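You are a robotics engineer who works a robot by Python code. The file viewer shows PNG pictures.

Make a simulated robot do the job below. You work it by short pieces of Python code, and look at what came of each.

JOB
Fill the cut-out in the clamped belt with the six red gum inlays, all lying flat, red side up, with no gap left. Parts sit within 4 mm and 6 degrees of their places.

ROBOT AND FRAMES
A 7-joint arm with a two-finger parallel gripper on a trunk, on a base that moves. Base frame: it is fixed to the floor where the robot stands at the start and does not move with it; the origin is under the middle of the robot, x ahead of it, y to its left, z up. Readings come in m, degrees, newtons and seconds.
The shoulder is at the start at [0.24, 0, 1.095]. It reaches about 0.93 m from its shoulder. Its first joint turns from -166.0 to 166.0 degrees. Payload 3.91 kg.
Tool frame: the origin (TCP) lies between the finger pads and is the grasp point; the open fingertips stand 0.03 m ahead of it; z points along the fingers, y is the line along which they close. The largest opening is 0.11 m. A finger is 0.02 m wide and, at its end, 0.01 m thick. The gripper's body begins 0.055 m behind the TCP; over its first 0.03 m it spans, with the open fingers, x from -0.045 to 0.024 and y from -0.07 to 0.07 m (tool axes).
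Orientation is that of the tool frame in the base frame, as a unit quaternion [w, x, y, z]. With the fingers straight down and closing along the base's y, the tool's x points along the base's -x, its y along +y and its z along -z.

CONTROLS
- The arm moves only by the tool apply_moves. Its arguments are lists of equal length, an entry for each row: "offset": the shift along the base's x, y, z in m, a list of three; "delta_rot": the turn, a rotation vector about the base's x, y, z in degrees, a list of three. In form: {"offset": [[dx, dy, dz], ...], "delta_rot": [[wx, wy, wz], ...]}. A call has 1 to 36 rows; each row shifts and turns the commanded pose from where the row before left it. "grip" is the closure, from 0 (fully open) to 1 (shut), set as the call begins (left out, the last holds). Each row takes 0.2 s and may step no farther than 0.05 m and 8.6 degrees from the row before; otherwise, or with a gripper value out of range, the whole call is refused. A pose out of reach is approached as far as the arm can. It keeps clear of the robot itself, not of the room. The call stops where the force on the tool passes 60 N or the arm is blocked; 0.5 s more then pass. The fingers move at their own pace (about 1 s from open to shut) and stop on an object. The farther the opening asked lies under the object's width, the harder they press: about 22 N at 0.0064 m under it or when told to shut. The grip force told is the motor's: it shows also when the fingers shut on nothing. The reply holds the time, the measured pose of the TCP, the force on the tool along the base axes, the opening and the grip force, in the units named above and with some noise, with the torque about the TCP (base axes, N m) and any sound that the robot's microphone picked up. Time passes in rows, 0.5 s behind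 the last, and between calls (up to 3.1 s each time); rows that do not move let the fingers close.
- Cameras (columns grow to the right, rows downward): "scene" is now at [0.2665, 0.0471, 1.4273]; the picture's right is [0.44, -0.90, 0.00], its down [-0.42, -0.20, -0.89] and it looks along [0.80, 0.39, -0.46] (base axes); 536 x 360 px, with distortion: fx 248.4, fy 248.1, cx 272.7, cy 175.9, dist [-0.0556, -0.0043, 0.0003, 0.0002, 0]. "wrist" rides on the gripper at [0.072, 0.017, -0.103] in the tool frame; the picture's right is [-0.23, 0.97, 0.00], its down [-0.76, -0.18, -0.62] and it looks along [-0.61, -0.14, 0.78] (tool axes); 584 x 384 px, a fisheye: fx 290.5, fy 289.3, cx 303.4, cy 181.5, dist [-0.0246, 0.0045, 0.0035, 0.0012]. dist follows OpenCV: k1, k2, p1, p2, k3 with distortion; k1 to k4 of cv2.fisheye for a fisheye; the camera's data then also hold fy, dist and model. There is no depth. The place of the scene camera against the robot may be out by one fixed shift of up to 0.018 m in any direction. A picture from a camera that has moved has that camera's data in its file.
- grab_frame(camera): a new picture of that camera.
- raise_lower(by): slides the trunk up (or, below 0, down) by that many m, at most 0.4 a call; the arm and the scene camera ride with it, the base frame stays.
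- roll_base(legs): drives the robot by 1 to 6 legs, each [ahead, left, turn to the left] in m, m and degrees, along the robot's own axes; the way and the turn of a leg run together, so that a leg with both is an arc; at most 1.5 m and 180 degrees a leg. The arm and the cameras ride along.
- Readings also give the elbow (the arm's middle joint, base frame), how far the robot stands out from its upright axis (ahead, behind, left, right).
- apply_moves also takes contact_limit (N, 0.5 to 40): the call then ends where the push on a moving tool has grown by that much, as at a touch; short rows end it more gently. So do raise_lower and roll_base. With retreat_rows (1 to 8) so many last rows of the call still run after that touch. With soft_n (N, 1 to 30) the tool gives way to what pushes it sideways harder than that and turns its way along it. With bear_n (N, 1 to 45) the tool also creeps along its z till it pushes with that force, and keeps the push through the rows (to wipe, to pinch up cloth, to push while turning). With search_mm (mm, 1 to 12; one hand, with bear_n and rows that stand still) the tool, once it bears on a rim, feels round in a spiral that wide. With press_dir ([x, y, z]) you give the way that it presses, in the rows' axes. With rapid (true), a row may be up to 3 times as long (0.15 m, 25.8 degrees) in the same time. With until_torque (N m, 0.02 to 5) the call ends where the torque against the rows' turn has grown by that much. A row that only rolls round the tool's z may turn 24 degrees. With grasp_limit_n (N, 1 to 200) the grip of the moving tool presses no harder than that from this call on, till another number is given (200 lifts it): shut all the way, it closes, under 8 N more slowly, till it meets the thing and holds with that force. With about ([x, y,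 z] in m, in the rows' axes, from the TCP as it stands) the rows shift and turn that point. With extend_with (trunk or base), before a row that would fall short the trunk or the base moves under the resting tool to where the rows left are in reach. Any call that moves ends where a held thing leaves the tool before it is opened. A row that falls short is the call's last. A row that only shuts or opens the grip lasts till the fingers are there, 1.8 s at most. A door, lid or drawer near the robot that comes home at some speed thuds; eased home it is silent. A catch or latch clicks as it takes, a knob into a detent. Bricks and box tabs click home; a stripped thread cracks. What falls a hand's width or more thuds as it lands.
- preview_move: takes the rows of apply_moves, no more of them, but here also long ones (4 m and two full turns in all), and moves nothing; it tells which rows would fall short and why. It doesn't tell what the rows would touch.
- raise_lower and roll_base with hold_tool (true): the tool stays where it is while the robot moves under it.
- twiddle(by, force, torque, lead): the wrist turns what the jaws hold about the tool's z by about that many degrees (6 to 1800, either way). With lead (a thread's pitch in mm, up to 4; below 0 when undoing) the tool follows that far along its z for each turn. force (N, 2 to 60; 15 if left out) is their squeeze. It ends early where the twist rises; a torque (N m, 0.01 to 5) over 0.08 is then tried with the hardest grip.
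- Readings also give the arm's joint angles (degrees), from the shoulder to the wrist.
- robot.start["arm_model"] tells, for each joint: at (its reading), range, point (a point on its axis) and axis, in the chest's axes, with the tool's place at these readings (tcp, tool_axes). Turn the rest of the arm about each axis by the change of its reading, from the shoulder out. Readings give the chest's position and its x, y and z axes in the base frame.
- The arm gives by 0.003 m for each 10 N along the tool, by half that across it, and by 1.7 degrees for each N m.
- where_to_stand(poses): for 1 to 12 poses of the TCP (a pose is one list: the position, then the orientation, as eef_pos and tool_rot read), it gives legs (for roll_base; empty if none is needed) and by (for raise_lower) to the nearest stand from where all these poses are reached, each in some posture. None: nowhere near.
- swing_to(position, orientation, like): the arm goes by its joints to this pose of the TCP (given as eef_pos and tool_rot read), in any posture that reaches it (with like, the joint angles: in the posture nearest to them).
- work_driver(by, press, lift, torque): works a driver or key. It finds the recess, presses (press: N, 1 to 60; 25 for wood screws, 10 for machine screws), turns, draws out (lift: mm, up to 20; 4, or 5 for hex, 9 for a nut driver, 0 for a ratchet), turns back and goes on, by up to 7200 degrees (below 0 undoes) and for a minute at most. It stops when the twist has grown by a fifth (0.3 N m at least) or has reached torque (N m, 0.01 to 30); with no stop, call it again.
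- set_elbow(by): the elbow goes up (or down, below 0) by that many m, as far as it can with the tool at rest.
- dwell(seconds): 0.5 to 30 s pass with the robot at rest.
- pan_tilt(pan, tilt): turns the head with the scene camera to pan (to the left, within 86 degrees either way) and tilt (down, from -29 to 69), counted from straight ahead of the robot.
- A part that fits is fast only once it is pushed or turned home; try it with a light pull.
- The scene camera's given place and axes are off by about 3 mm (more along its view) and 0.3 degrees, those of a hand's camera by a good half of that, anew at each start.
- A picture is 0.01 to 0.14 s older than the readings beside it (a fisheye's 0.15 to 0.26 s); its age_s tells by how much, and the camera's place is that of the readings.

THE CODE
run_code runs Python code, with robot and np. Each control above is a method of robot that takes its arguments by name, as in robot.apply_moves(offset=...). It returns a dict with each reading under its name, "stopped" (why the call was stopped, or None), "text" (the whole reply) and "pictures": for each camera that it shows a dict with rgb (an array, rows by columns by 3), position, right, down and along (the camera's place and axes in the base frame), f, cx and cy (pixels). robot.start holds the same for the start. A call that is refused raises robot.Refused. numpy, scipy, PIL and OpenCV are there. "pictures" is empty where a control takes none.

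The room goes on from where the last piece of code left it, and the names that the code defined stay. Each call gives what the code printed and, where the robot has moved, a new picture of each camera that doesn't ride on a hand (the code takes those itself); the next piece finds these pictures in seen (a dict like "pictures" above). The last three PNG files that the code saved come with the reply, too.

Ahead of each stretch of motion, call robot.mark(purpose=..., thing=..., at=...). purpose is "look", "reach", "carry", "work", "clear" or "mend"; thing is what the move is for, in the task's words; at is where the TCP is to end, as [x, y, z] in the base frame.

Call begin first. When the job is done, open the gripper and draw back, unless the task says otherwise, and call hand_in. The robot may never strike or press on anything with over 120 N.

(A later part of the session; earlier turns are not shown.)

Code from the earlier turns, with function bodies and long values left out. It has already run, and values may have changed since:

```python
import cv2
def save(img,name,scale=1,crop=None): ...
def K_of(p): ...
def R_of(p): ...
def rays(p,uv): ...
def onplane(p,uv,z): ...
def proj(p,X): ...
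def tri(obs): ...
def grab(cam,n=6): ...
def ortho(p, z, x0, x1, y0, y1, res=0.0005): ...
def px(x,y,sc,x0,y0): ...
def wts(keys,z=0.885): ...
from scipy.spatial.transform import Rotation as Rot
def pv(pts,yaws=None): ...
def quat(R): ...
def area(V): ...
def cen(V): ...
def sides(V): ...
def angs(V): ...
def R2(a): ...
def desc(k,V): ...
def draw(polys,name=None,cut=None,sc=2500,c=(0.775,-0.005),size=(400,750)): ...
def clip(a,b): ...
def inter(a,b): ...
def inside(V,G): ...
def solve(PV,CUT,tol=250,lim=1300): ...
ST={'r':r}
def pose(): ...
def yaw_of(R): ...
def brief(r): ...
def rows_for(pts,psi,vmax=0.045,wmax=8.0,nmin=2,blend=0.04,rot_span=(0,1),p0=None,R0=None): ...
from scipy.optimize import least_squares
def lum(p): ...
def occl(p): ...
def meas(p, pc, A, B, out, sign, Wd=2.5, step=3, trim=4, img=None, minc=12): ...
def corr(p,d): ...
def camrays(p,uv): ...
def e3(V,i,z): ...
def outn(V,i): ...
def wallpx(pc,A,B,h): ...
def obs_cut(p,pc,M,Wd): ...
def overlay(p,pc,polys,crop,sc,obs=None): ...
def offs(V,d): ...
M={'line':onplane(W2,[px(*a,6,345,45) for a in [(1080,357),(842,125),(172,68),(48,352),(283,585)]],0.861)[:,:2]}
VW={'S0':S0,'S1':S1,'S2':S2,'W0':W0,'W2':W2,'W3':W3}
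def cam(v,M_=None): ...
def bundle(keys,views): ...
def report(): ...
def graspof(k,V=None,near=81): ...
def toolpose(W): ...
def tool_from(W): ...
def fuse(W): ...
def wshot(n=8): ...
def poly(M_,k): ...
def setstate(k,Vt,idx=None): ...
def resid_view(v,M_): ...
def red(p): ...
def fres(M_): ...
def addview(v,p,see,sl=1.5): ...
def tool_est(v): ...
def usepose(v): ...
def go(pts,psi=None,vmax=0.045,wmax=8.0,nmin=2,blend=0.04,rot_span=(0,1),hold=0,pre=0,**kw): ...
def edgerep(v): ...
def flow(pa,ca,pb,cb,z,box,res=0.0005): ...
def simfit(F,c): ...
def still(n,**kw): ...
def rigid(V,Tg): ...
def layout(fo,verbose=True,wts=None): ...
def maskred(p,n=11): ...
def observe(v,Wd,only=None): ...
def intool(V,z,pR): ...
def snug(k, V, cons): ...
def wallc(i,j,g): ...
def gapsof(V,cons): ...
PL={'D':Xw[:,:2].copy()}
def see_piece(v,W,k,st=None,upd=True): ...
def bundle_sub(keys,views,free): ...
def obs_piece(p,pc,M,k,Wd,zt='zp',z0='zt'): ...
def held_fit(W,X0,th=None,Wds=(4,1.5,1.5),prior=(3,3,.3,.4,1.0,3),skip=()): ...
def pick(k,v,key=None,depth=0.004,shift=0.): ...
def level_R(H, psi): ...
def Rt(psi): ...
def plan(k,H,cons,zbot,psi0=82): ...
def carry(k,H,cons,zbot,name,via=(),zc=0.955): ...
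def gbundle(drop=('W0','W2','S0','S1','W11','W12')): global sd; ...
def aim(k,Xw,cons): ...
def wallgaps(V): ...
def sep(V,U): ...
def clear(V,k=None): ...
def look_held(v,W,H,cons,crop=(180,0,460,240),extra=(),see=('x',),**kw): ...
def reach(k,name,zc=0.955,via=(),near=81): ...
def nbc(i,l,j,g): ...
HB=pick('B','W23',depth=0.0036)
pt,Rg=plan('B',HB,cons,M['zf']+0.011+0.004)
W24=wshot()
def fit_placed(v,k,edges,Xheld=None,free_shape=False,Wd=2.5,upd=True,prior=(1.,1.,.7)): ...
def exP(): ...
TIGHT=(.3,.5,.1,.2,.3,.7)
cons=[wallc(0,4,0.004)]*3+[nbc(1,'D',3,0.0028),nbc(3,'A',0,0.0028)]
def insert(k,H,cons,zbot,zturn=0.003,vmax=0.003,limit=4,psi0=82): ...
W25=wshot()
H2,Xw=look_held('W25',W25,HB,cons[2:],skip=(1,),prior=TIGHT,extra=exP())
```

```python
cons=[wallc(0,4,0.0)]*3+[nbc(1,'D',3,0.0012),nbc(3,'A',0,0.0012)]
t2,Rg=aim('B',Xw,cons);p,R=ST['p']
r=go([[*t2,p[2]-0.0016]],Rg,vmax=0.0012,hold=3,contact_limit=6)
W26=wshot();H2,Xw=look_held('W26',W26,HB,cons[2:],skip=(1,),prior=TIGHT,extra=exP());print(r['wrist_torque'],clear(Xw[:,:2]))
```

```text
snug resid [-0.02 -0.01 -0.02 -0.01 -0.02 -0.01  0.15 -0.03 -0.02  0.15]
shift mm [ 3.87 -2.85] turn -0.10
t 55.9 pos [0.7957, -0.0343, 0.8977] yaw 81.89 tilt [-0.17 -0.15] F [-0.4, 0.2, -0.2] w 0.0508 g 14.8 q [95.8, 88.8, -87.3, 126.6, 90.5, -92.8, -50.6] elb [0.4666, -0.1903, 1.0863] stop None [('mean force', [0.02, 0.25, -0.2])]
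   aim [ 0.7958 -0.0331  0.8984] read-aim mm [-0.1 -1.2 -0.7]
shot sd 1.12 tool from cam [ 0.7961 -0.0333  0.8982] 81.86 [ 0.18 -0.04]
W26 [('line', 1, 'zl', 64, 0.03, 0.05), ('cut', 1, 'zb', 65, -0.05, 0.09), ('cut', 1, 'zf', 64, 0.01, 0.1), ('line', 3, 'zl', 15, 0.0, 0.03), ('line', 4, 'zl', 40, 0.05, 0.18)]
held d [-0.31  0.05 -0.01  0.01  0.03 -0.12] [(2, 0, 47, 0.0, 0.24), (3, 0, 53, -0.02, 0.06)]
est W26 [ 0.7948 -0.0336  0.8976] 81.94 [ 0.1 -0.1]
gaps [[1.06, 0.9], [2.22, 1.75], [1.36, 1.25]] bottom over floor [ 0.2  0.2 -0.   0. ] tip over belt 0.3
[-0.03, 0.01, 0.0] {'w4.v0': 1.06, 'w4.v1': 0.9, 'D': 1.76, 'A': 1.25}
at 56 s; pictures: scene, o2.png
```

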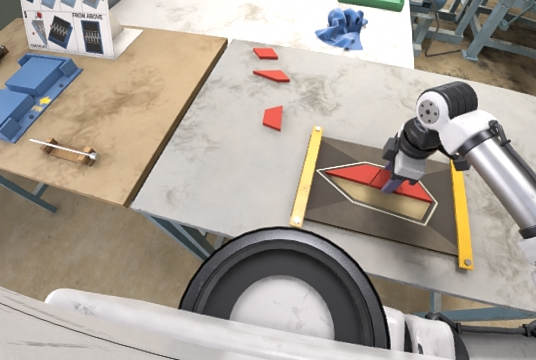

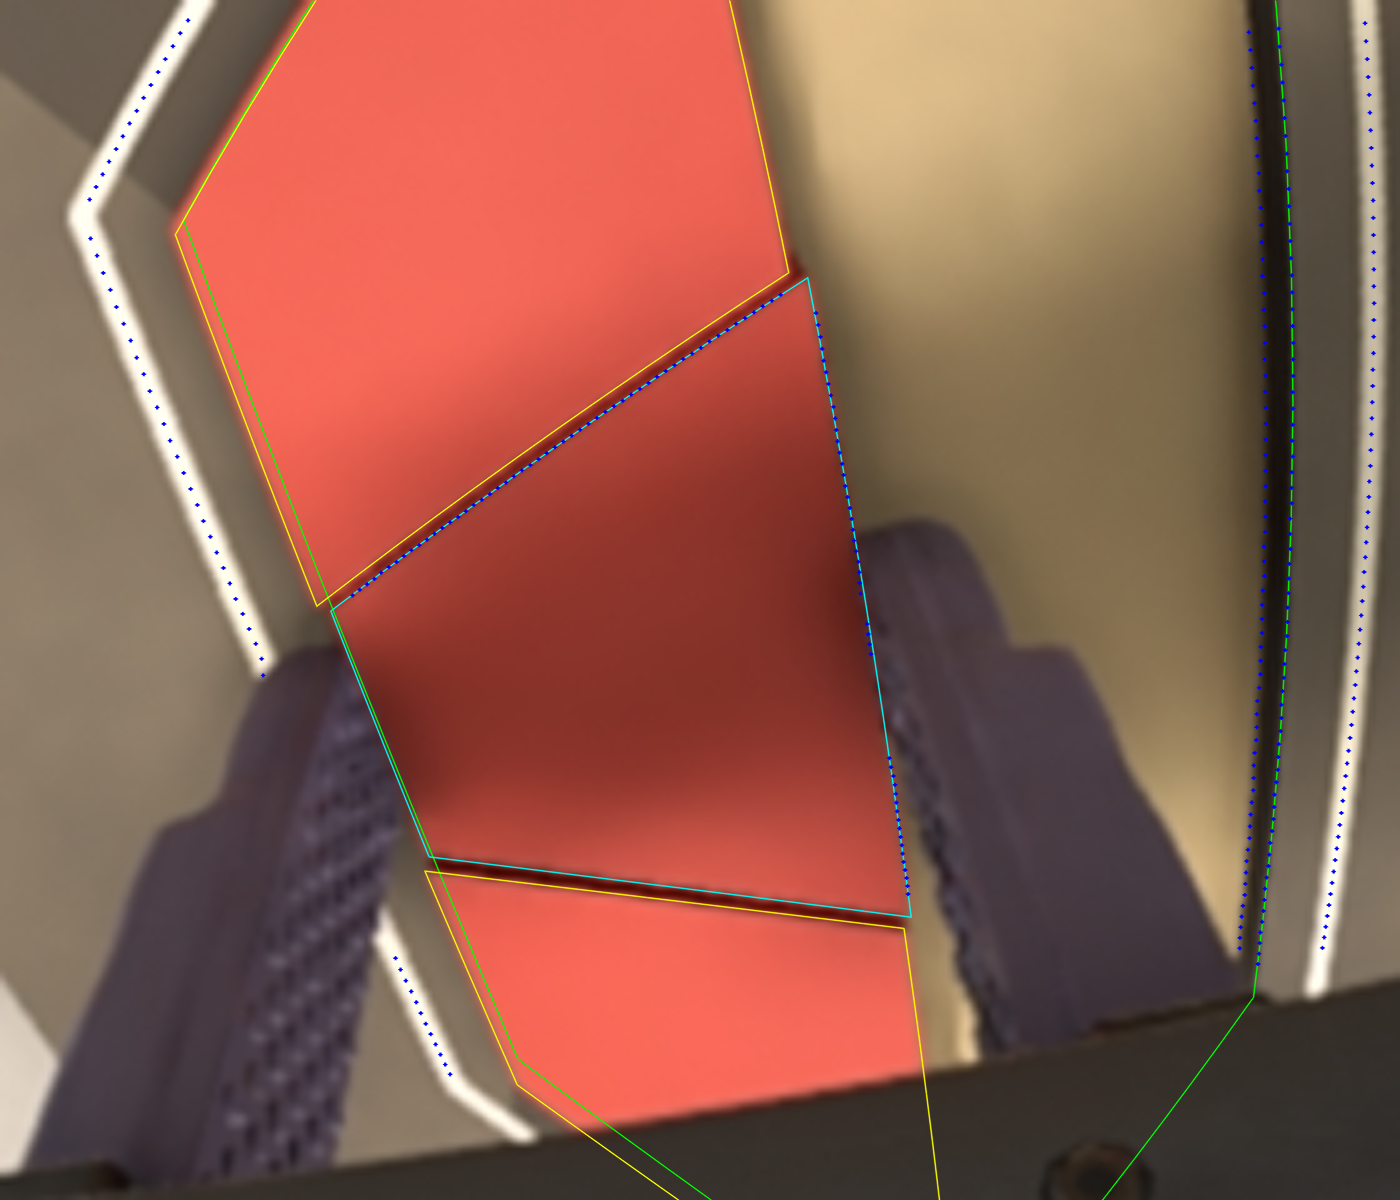

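```python
cons=[wallc(0,4,-0.0004)]*3+[nbc(1,'D',3,0.0011),nbc(3,'A',0,0.0011)]
t2,Rg=aim('B',Xw,cons);p,R=ST['p']
r=go([[*t2,p[2]+0.0002]],Rg,vmax=0.001,hold=2);print(r['wrist_torque'])
robot.mark(purpose='clear',thing='small trapezoid gum inlay',at=[p[0],p[1],0.95])
r=still(1,grip=0.40)
W27=wshot();H2,Xw=look_held('W27',W27,HB+[0,0,0.0003],cons[2:],prior=(2,2,.2,.2,.3,2),extra=exP());print(clear(Xw[:,:2]))
```

```text
snug resid [-0.   -0.   -0.   -0.   -0.   -0.    0.1  -0.08 -0.07  0.1 ]
shift mm [1.42 0.25] turn 0.29
t 56.8 pos [0.7955, -0.0338, 0.897] yaw 82.46 tilt [-0.09 -0.08] F [-0.8, 0.1, -0.3] w 0.0508 g 13.6 q [95.5, 88.8, -87.3, 126.3, 90.5, -92.8, -51.1] elb [0.4683, -0.1902, 1.0853] stop None [('mean force', [-0.22, 0.06, -0.29])]
   aim [ 0.7962 -0.0334  0.8978] read-aim mm [-0.7 -0.4 -0.8]
[-0.02, 0.01, 0.0]
t 57.6 pos [0.7973, -0.0335, 0.8976] yaw 82.46 tilt [-0.09 -0.08] F [-0.5, 0.7, -0.8] w 0.0656 g 0.0 q [95.3, 88.8, -87.3, 126.2, 90.5, -92.8, -51.1] elb [0.4729, -0.1915, 1.0808] stop None [('mean force', [-0.66, -0.12, -0.29])]
shot sd 1.53 tool from cam [ 0.7984 -0.0338  0.8983] 82.26 [ 0.12 -0.03]
W27 [('line', 1, 'zl', 59, 0.05, 0.03), ('cut', 1, 'zb', 50, -0.01, 0.07), ('cut', 1, 'zf', 50, -0.02, 0.08), ('line', 3, 'zl', 13, 0.02, 0.03), ('line', 4, 'zl', 49, 0.02, 0.1)]
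held d [ 0.01  1.15 -0.05  0.15  0.86  0.06] [(0, 0, 21, 0.27, 0.08), (1, 0, 17, -0.25, 0.16), (2, 0, 59, 0.1, 0.16), (3, 0, 53, -0.12, 0.07)]
est W27 [ 0.7974 -0.0332  0.8974] 82.42 [ 0.08 -0.05]
gaps [[-0.47, -0.47], [1.12, 0.94], [1.06, 1.23]] bottom over floor [ 0.  -0.4 -1.   0. ] tip over belt 0.1
{'w4.v0': -0.47, 'w4.v1': -0.47, 'D': 0.94, 'A': 1.06}
at 58 s; pictures: scene, o2.png
```

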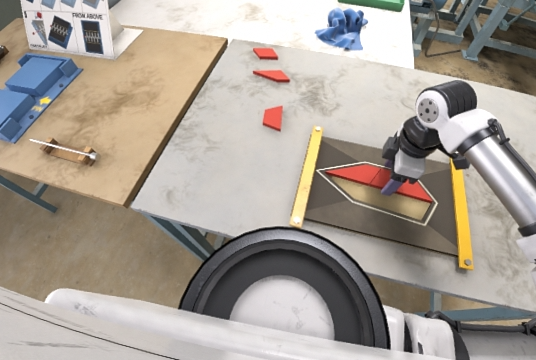

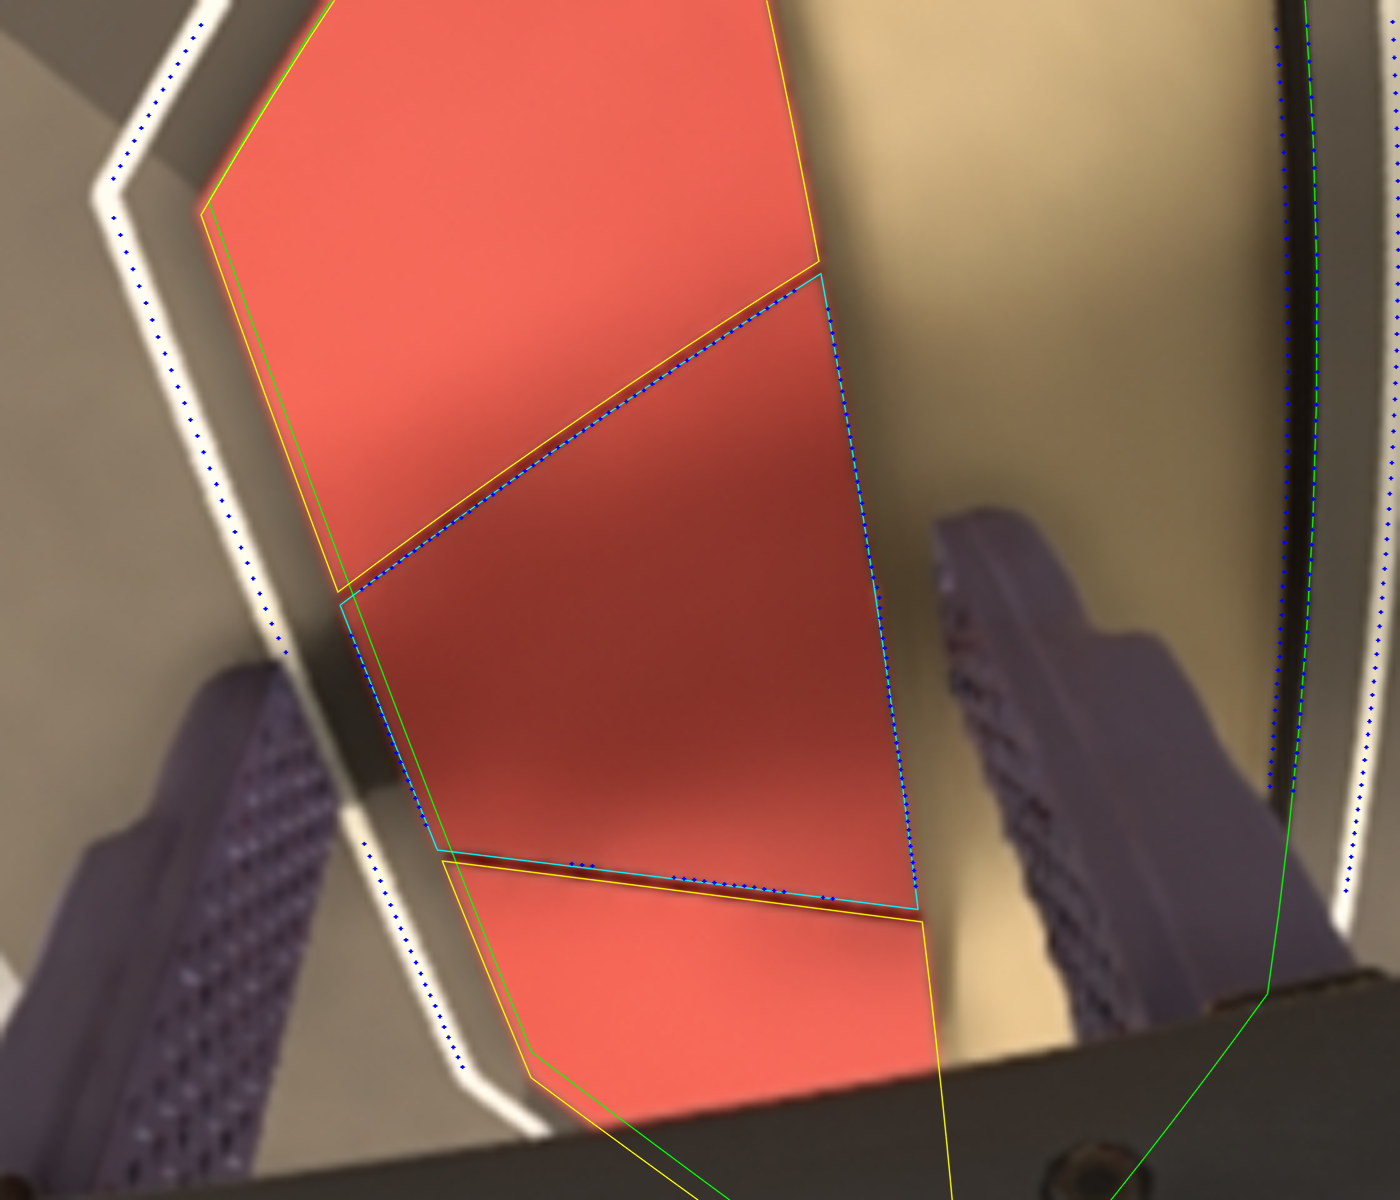

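```python
PL['B']=Xw[:,:2].copy()
r=reach('E','second pointed gum inlay',zc=0.945)
W28=wshot();see_piece('W28',W28,'E')
```

```text
t 61.1 pos [1.1241, 0.2767, 0.9096] yaw 100.87 tilt [-0.16 -0.02] F [0.2, -0.3, -0.3] w 0.0656 g 0.0 q [20.0, 91.7, -89.1, 57.4, 90.8, -91.8, -62.9] elb [0.8181, 0.0831, 1.1038] stop None [('mean force', [-0.09, 0.12, -0.11])]
   aim [1.1231 0.2771 0.9108] read-aim mm [ 1.  -0.4 -1.2]
shot sd 2.17 tool from cam [1.1244 0.2768 0.9099] 100.73 [ 0.08 -0.19]
W28 [('E', 0, 'zp', 49, 0.0, 0.09), ('E', 1, 'zp', 48, -0.01, 0.06), ('E', 2, 'zp', 27, -0.0, 0.05), ('E', 3, 'zp', 42, 0.09, 0.08), ('E', 3, 'zt', 39, -0.1, 0.11)]
E 2962 [90.9 89.9 39.5 53.7] [119.4  30.2 151.9  58.5]
est W28 [1.1237 0.2769 0.9098] 100.82 [ 0.03 -0.18]
[ 0.39006673  0.10702184 -0.01506543] (array([1.12448936, 0.27706617]), np.float64(100.56637734425794), np.float64(0.04552598103710559), (np.float64(0.012319660011376465), np.float64(-0.01621890270592255)))
at 61 s; pictures: scene, o2.png
```

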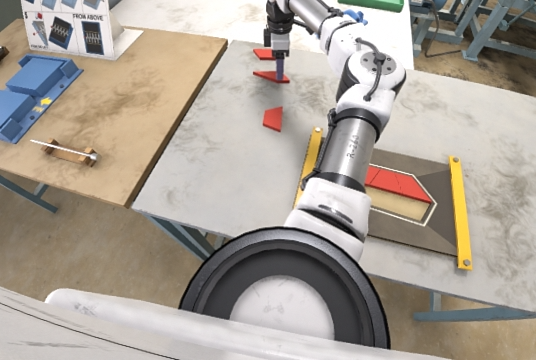

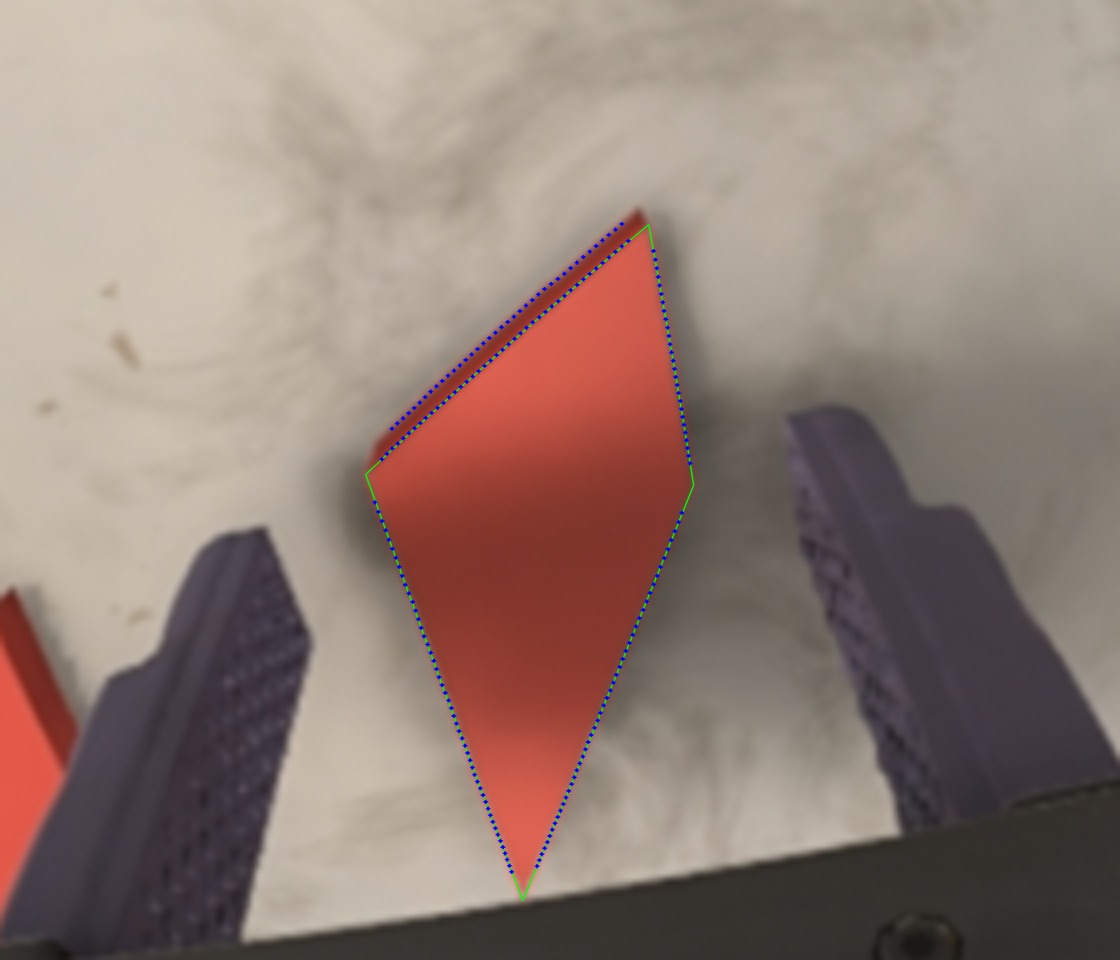

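```python
HE=pick('E','W29',depth=0.0036,shift=0.002)
assert ST['r']['gripper_width']>0.04
def centre_line():
    Pp=np.vstack([PL['D'][[2,3]],PL['B'][[2,3]],PL['A'][[1,2]]]);c=Pp.mean(0);n=np.linalg.svd(Pp-c)[2][1];n*=-np.sign(n[0])
    print('row edge',((Pp-c)@n*1e3).round(2),'cut ends',((M['cut'][[0,3]]-c)@n*1e3).round(2));return c,n
cl=centre_line()
fin=[wallc(1,0,0.0),wallc(2,1,0.0)]
pt,Rg=plan('E',HE,fin,M['zf']);V=(HE@Rg.T+pt)[:,:2];print('final',clear(V),gapsof(V,[(0,*cl,0)]))
cons=[wallc(1,0,0.0295),wallc(2,1,0.0015),(0,*cl,0.0015)]
pt,Rg=plan('E',HE,cons,M['zf']);V=(HE@Rg.T+pt)[:,:2];print('entry',clear(V),gapsof(V,[(0,*cl,0)]))
r=carry('E',HE,cons,M['zf']+0.011+0.003,'second pointed gum inlay',zc=0.945)
W30=wshot();H2,Xw=look_held('W30',W30,HE,cons,skip=(0,),prior=(.5,.5,.1,.2,.5,.7),extra=exP());print(clear(Xw[:,:2]))
```

```text
t 61.9 pos [1.1243, 0.2776, 0.8889] yaw 100.87 tilt [-0.25  0.06] F [-0.1, 0.0, -0.4] w 0.0656 g 0.1 q [19.9, 90.0, -89.5, 57.5, 89.6, -90.5, -62.8] elb [0.8192, 0.0806, 1.0938] stop None []
   aim [1.1241 0.279  0.8892] read-aim mm [ 0.2 -1.4 -0.3]
t 63.7 pos [1.1241, 0.2766, 0.8898] yaw 100.87 tilt [-0.16 -0.02] F [0.6, 0.0, 0.2] w 0.0446 g 12.8 q [19.8, 89.9, -89.5, 57.1, 89.5, -90.5, -63.0] elb [0.8187, 0.0859, 1.0936] stop None [('mean force', [0.16, 0.0, 0.11])]
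shot sd 2.87 tool from cam [1.124  0.2795 0.8902] 100.86 [ 0.1 -0.2]
W29 [('E@g', 0, 'zp', 28, -0.0, 0.1), ('E@g', 1, 'zp', 37, -0.01, 0.07), ('E@g', 2, 'zp', 18, 0.0, 0.06), ('E@g', 3, 'zp', 47, 0.01, 0.1), ('E@g', 3, 'zt', 44, -0.01, 0.09)]
E 2960 [90.9 90.  39.5 53.7] [119.5  30.2 151.9  58.4]
est W29 [1.124  0.2781 0.89  ] 100.87 [ 0.06 -0.18]
[-2.14722704e-05  2.35687885e-02 -2.97931330e-02] (array([1.12424929, 0.27689096]), np.float64(100.67862038475619), np.float64(0.045504581602308525), (np.float64(0.012269531124910561), np.float64(-0.016221512105899533)))
depth [2.7 3.  2.8 2.7] [[0.0073, -0.0229], [-0.0835, -0.0215], [-0.0051, 0.0226], [0.0344, 0.0235]]
row edge [ 0.2  -0.   -0.23 -0.13 -0.1   0.27] cut ends [0.64 0.65]
snug resid [ 0.02 -0.02 -0.04  0.04]
plan [0.7552 0.0329 0.8982] 81.26
final {'w0.v1': 0.02, 'w0.v2': -0.02, 'w1.v2': -0.04, 'w1.v3': 0.04, 'w5.v1': 0.61, 'D': 0.79} [[0.97, 0.98]]
snug resid [ 0.07 -0.09  0.1   0.12  0.16  0.05]
plan [ 0.7463 -0.0261  0.8982] 81.18
entry {'w1.v2': 1.6, 'w1.v3': 1.62, 'D': 1.46, 'B': 1.83} [[1.66, 1.55]]
snug resid [ 0.07 -0.09  0.1   0.12  0.16  0.05]
plan [ 0.7463 -0.0261  0.9122] 81.18
t 67.6 pos [0.7447, -0.0268, 0.9126] yaw 81.08 tilt [-0.25 -0.06] F [-0.3, -0.6, -0.6] w 0.0446 g 13.1 q [103.0, 88.3, -84.5, 134.8, 92.4, -95.0, -48.7] elb [0.4241, -0.1861, 1.0832] stop None [('mean force', [-0.08, -0.36, -0.76])]
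   aim [ 0.7463 -0.0261  0.9122] read-aim mm [-1.6 -0.7  0.4]
shot sd 4.40 tool from cam [ 0.7455 -0.0265  0.9121] 80.96 [ 0.18 -0.19]
W30 [('cut', 0, 'zf', 6, -0.04, 0.03), ('line', 1, 'zl', 31, 0.03, 0.05), ('line', 3, 'zl', 25, 0.0, 0.01), ('line', 4, 'zl', 47, 0.01, 0.07)]
held d [ 0.03 -0.02  0.    0.01 -0.11  0.05] [(1, 0, 37, 0.0, 0.09), (2, 0, 29, 0.03, 0.24), (3, 0, 11, 0.01, 0.17), (3, 1, 44, 0.0, 0.12)]
est W30 [ 0.7452 -0.0263  0.9123] 81.06 [ 0.13 -0.19]
gaps [[29.04, 28.63], [0.56, 0.47], [2.74, 2.36]] bottom over floor [14.2 14.4 14.1 14. ] tip over belt 15.1
{'w1.v2': 0.56, 'w1.v3': 0.47, 'D': 2.28, 'B': 2.78}
at 68 s; pictures: scene, o2.png
```

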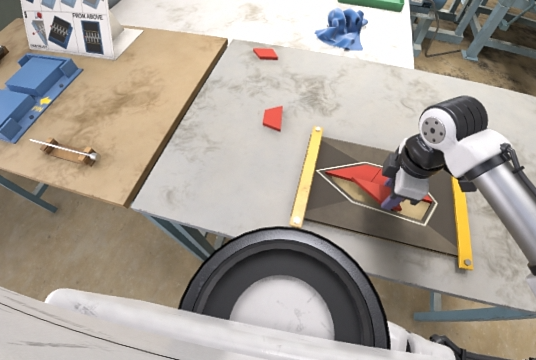

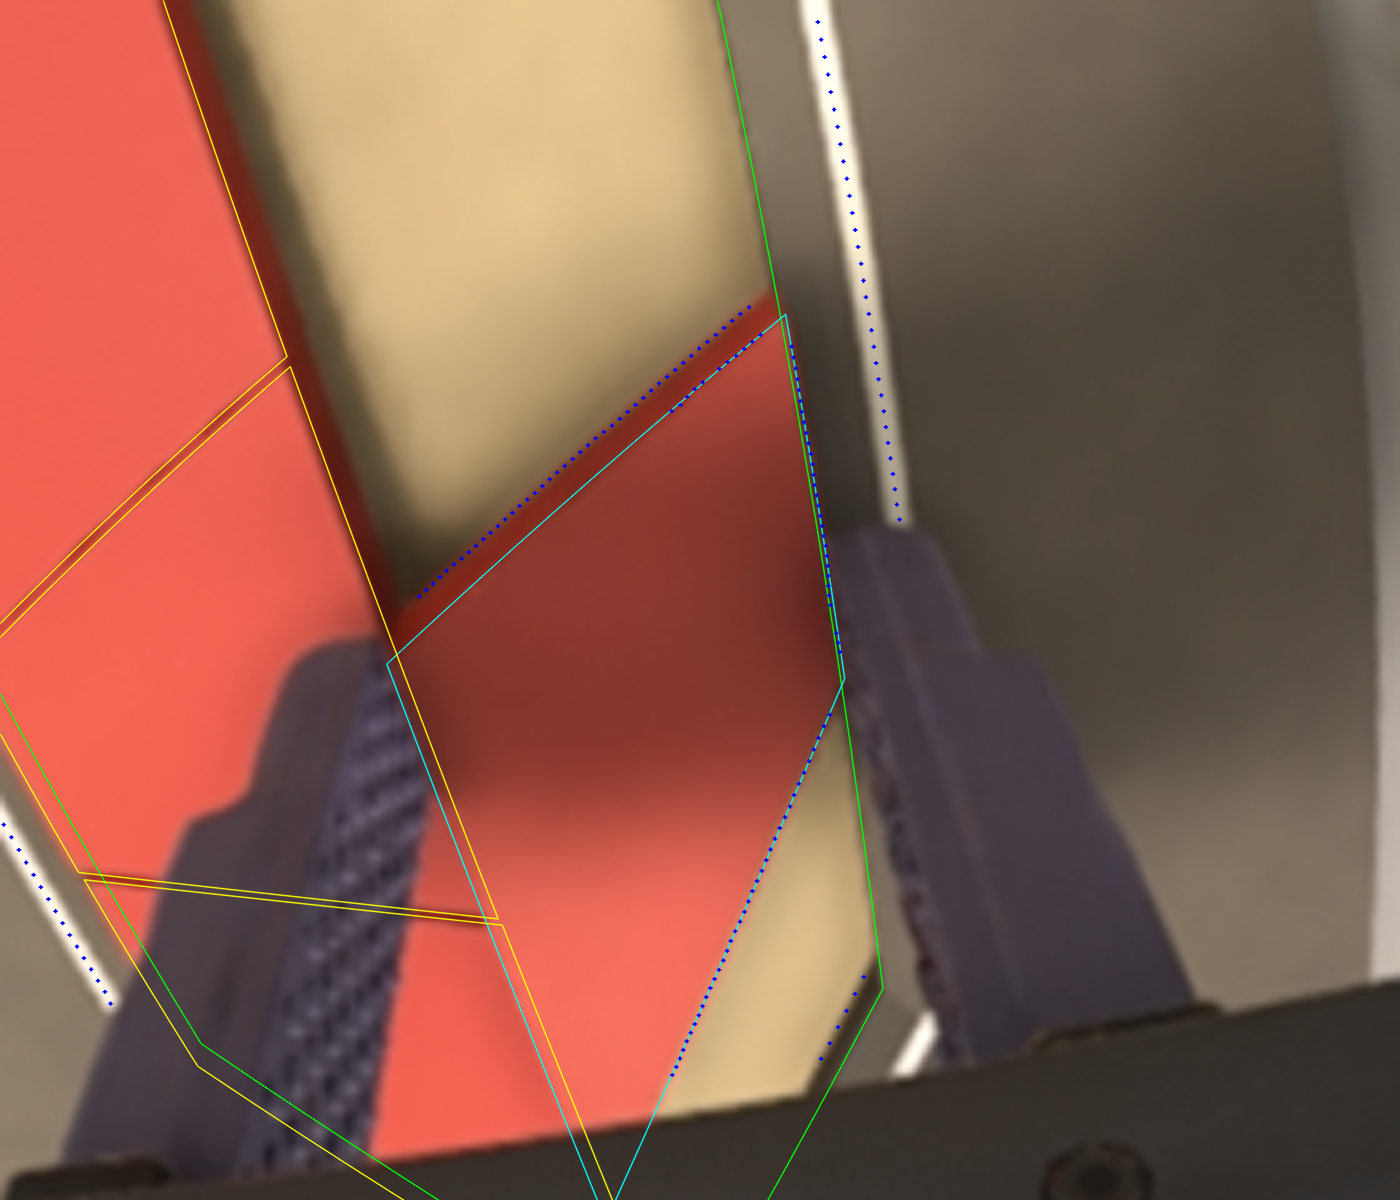

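```python
cons=[wallc(1,0,0.0293),wallc(2,1,0.0013),(0,*cl,0.0018)]
r=insert('E',H2,cons,M['zf']+0.0043,0.002)
W31=wshot();H2,Xw=look_held('W31',W31,HE,cons,skip=(0,),prior=(.5,.5,.1,.2,.5,.7),extra=exP());print(r['wrist_torque'],clear(Xw[:,:2]))
```

```text
snug resid [ 0.05 -0.06  0.05  0.09  0.1   0.03]
plan [ 0.7461 -0.0261  0.9025] 81.26
shift [ 0.91  0.17 -9.84] [-0.11  0.17  0.19] {'w1.v2': 1.35, 'w1.v3': 1.39, 'D': 1.75, 'B': 2.07}
t 69.6 pos [0.745, -0.0263, 0.9026] yaw 81.08 tilt [-0.25 -0.06] F [0.2, -0.2, -0.4] w 0.0446 g 12.9 q [103.1, 87.6, -86.0, 134.9, 90.9, -94.5, -48.8] elb [0.4231, -0.1854, 1.0771] stop None [('mean force', [0.17, 0.0, -0.08])]
   aim [ 0.7461 -0.0261  0.9025] read-aim mm [-1.1 -0.2  0.1]
shot sd 6.85 tool from cam [ 0.7451 -0.0254  0.9032] 80.93 [ 0.23 -0.14]
W31 [('line', 1, 'zl', 30, 0.03, 0.08), ('line', 3, 'zl', 26, -0.0, 0.02), ('line', 4, 'zl', 44, 0.03, 0.06)]
held d [0.01 0.04 0.01 0.03 0.05 0.04] [(1, 0, 37, -0.03, 0.1), (2, 0, 24, 0.01, 0.14), (3, 0, 41, 0.0, 0.27), (3, 1, 44, -0.02, 0.14)]
est W31 [ 0.7453 -0.0261  0.9024] 81.02 [ 0.15 -0.23]
gaps [[29.12, 28.66], [0.67, 0.56], [2.63, 2.2]] bottom over floor [4.2 4.1 4.1 4.1] tip over belt 5.1
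[-0.01, -0.01, 0.0] {'w1.v2': 0.67, 'w1.v3': 0.56, 'D': 2.12, 'B': 2.65}
at 70 s; pictures: scene, o2.png
```

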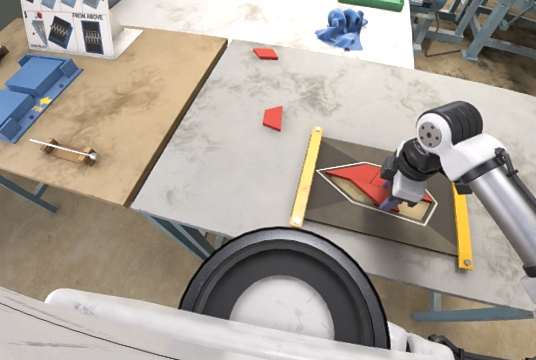

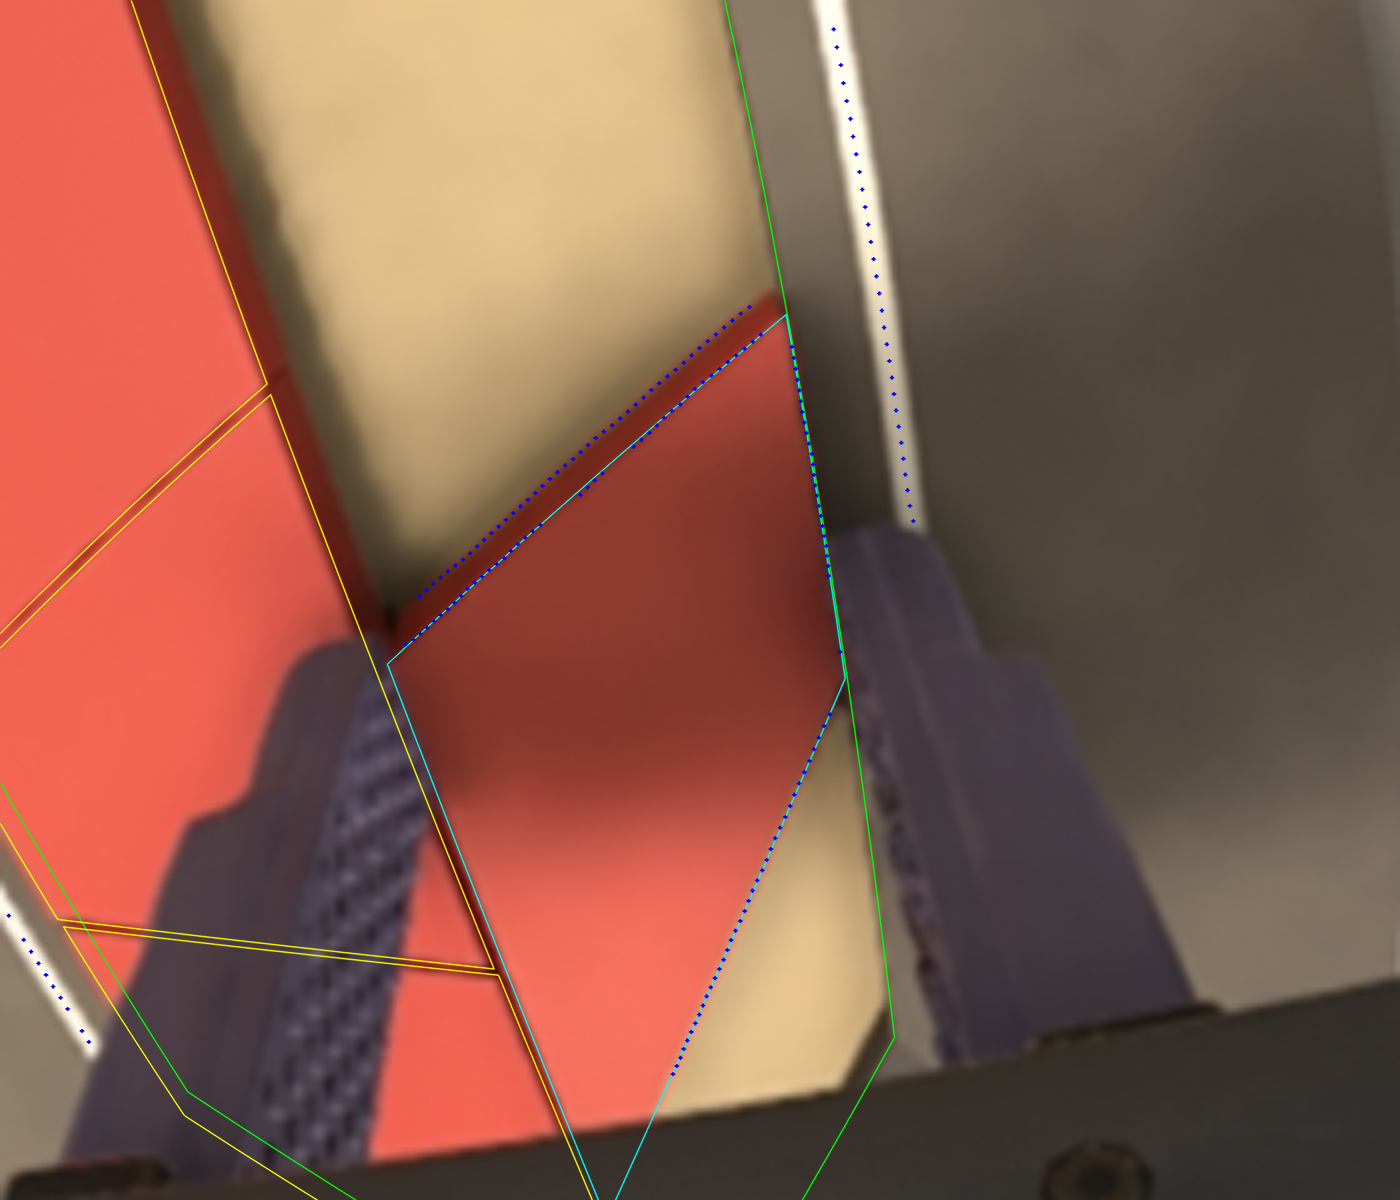

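```python
cons=[wallc(1,0,0.0008),wallc(2,1,0.0003),(0,*cl,0.0007)]
t2,Rg=aim('E',Xw,cons);p,R=ST['p']
r=go([[*t2,p[2]]],Rg,vmax=0.005,hold=3,contact_limit=5)
W32=wshot();H2,Xw=look_held('W32',W32,HE,cons,skip=(0,),prior=(.5,.5,.1,.2,.5,.7),extra=exP());print(r['wrist_torque'],clear(Xw[:,:2]))
```

```text
snug resid [ 0.02 -0.02 -0.03  0.04  0.01  0.01]
shift mm [ 9.93 57.95] turn 0.27
t 73.4 pos [0.7562, 0.0311, 0.9007] yaw 81.56 tilt [-0.3   0.35] F [-0.9, 0.3, -0.5] w 0.0446 g 13.3 q [95.0, 87.9, -86.2, 138.3, 91.4, -94.5, -37.7] elb [0.475, -0.1904, 1.0811] stop None [('mean force', [-0.14, -0.14, -0.58])]
   aim [0.7553 0.0318 0.9024] read-aim mm [ 0.9 -0.7 -1.7]
shot sd 4.76 tool from cam [0.7574 0.0329 0.9024] 81.28 [-0.25 -0.29]
W32 [('line', 0, 'zl', 20, -0.08, 0.06), ('line', 1, 'zl', 33, -0.0, 0.06), ('line', 4, 'zl', 55, -0.1, 0.05), ('line', 5, 'zl', 4, 0.15, 0.1)]
held d [-0.02  0.11 -0.   -0.01 -0.05 -0.17] [(1, 0, 37, 0.01, 0.06), (2, 0, 20, -0.0, 0.09), (3, 0, 42, 0.01, 0.25), (3, 1, 44, 0.0, 0.19)]
est W32 [0.7558 0.0325 0.9027] 81.53 [-0.32 -0.29]
gaps [[-0.06, 0.62], [0.38, 0.76], [0.48, 1.2]] bottom over floor [4.4 4.3 4.6 4.7] tip over belt 5.4
[0.01, -0.01, 0.02] {'w0.v1': -0.06, 'w0.v2': 0.62, 'w1.v2': 0.38, 'w1.v3': 0.76, 'w5.v1': 0.91, 'D': 0.46}
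at 73 s; pictures: scene, o2.png
```

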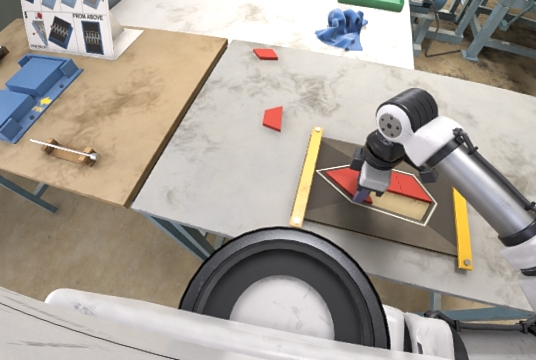

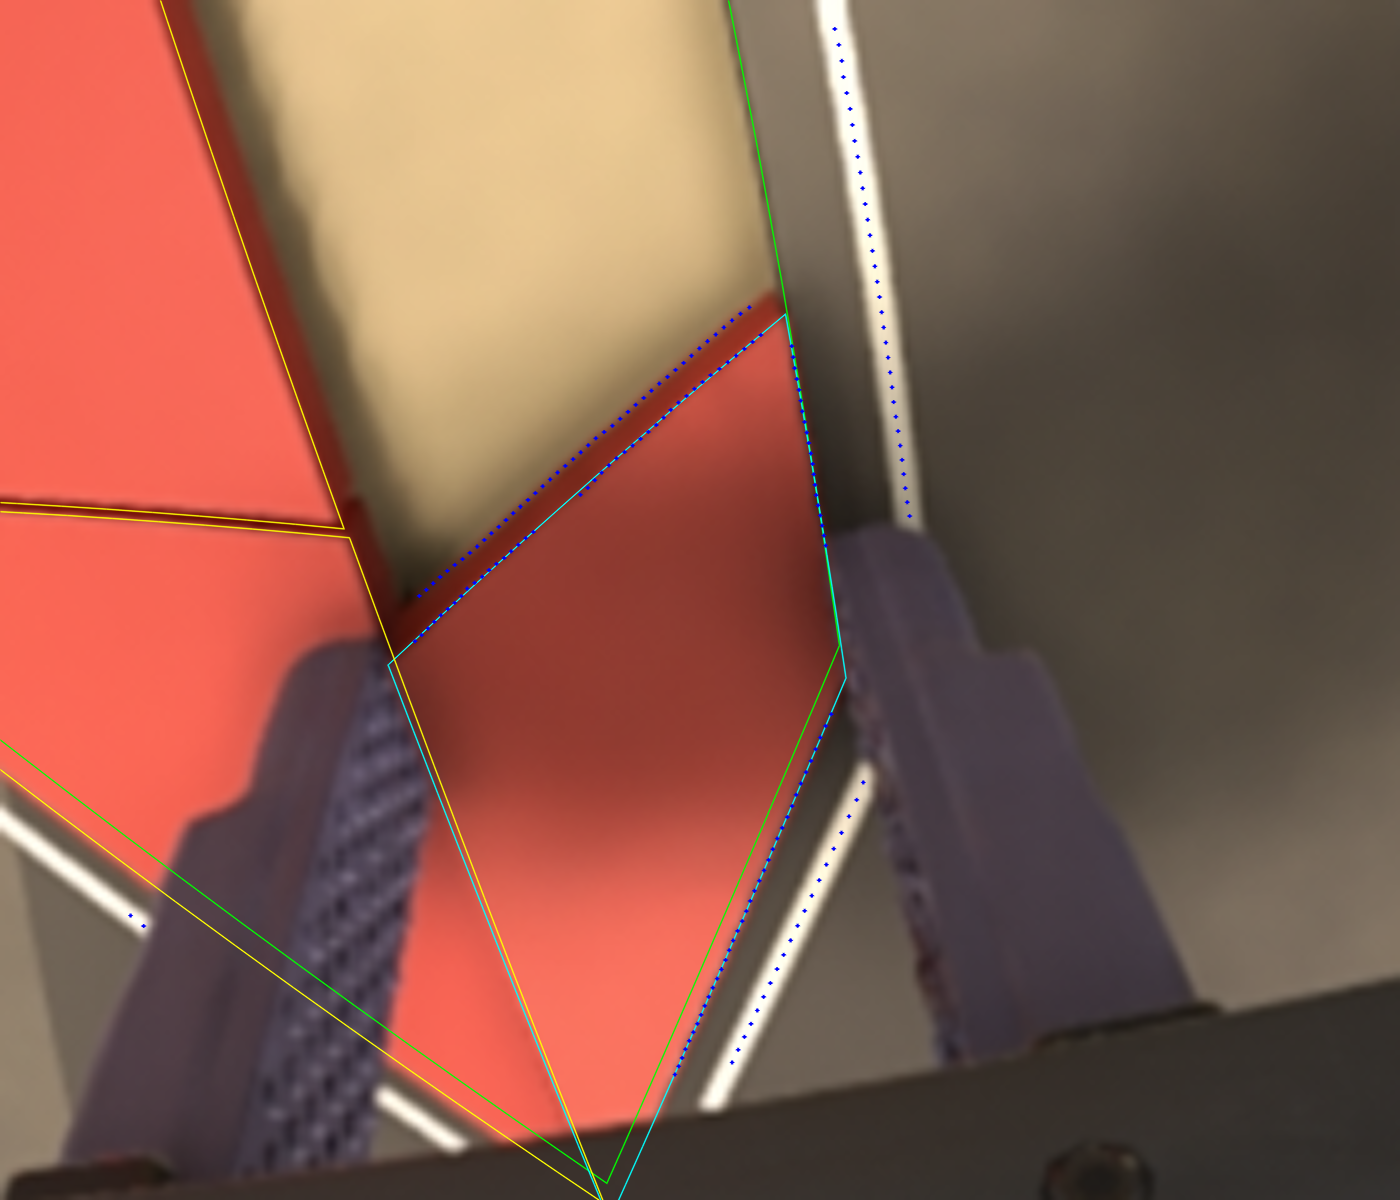

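```python
p,R=ST['p']
r=go([p+[-0.0002,0,-0.001]],None,nmin=1,hold=1)
robot.mark(purpose='clear',thing='second pointed gum inlay',at=[p[0],p[1],0.95])
r=still(1,grip=0.42)
r=robot.dwell(seconds=0.5);ST['r']=r
W33=wshot();H2,Xw=look_held('W33',W33,HE+[0,0,0.0035],cons,skip=(0,),prior=(2,2,2,1,1,2),extra=exP());print(clear(Xw[:,:2]))
save(W33['rgb'],'w.png',5,(180,0,460,240))
```

```text
t 74.0 pos [0.7572, 0.0311, 0.9012] yaw 81.40 tilt [-0.3   0.35] F [0.5, 0.7, -0.3] w 0.0446 g 13.1 q [94.9, 87.9, -86.4, 138.4, 91.2, -94.4, -37.5] elb [0.4744, -0.1877, 1.0801] stop None []
   aim [0.7556 0.0325 0.9017] read-aim mm [ 1.6 -1.4 -0.5]
t 74.8 pos [0.7572, 0.031, 0.9012] yaw 81.40 tilt [-0.3   0.35] F [-0.6, -0.1, 0.1] w 0.0634 g 0.0 q [94.9, 87.8, -86.4, 138.4, 91.2, -94.4, -37.5] elb [0.4744, -0.1877, 1.0801] stop None [('mean force', [0.05, 0.26, -0.32])]
shot sd 4.75 tool from cam [0.7556 0.0332 0.9007] 81.41 [-0.34 -0.27]
W33 [('line', 0, 'zl', 26, -0.04, 0.04), ('line', 1, 'zl', 43, -0.01, 0.07), ('line', 4, 'zl', 55, -0.02, 0.08)]
held d [-0.01  0.14 -0.06 -0.32 -0.24 -0.14] [(1, 0, 39, -0.01, 0.06), (2, 0, 31, -0.0, 0.1), (3, 0, 46, -0.02, 0.17), (3, 1, 43, 0.01, 0.14)]
est W33 [0.7558 0.0328 0.9018] 81.5 [-0.36 -0.23]
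gaps [[-0.26, 0.29], [0.21, 0.55], [0.65, 1.25]] bottom over floor [-0.1  0.1  0.4  0.4] tip over belt 4.5
{'w0.v1': -0.26, 'w0.v2': 0.29, 'w1.v2': 0.21, 'w1.v3': 0.55, 'w5.v1': 0.79, 'D': 0.63}
at 75 s; pictures: scene, o2.png, w.png
```

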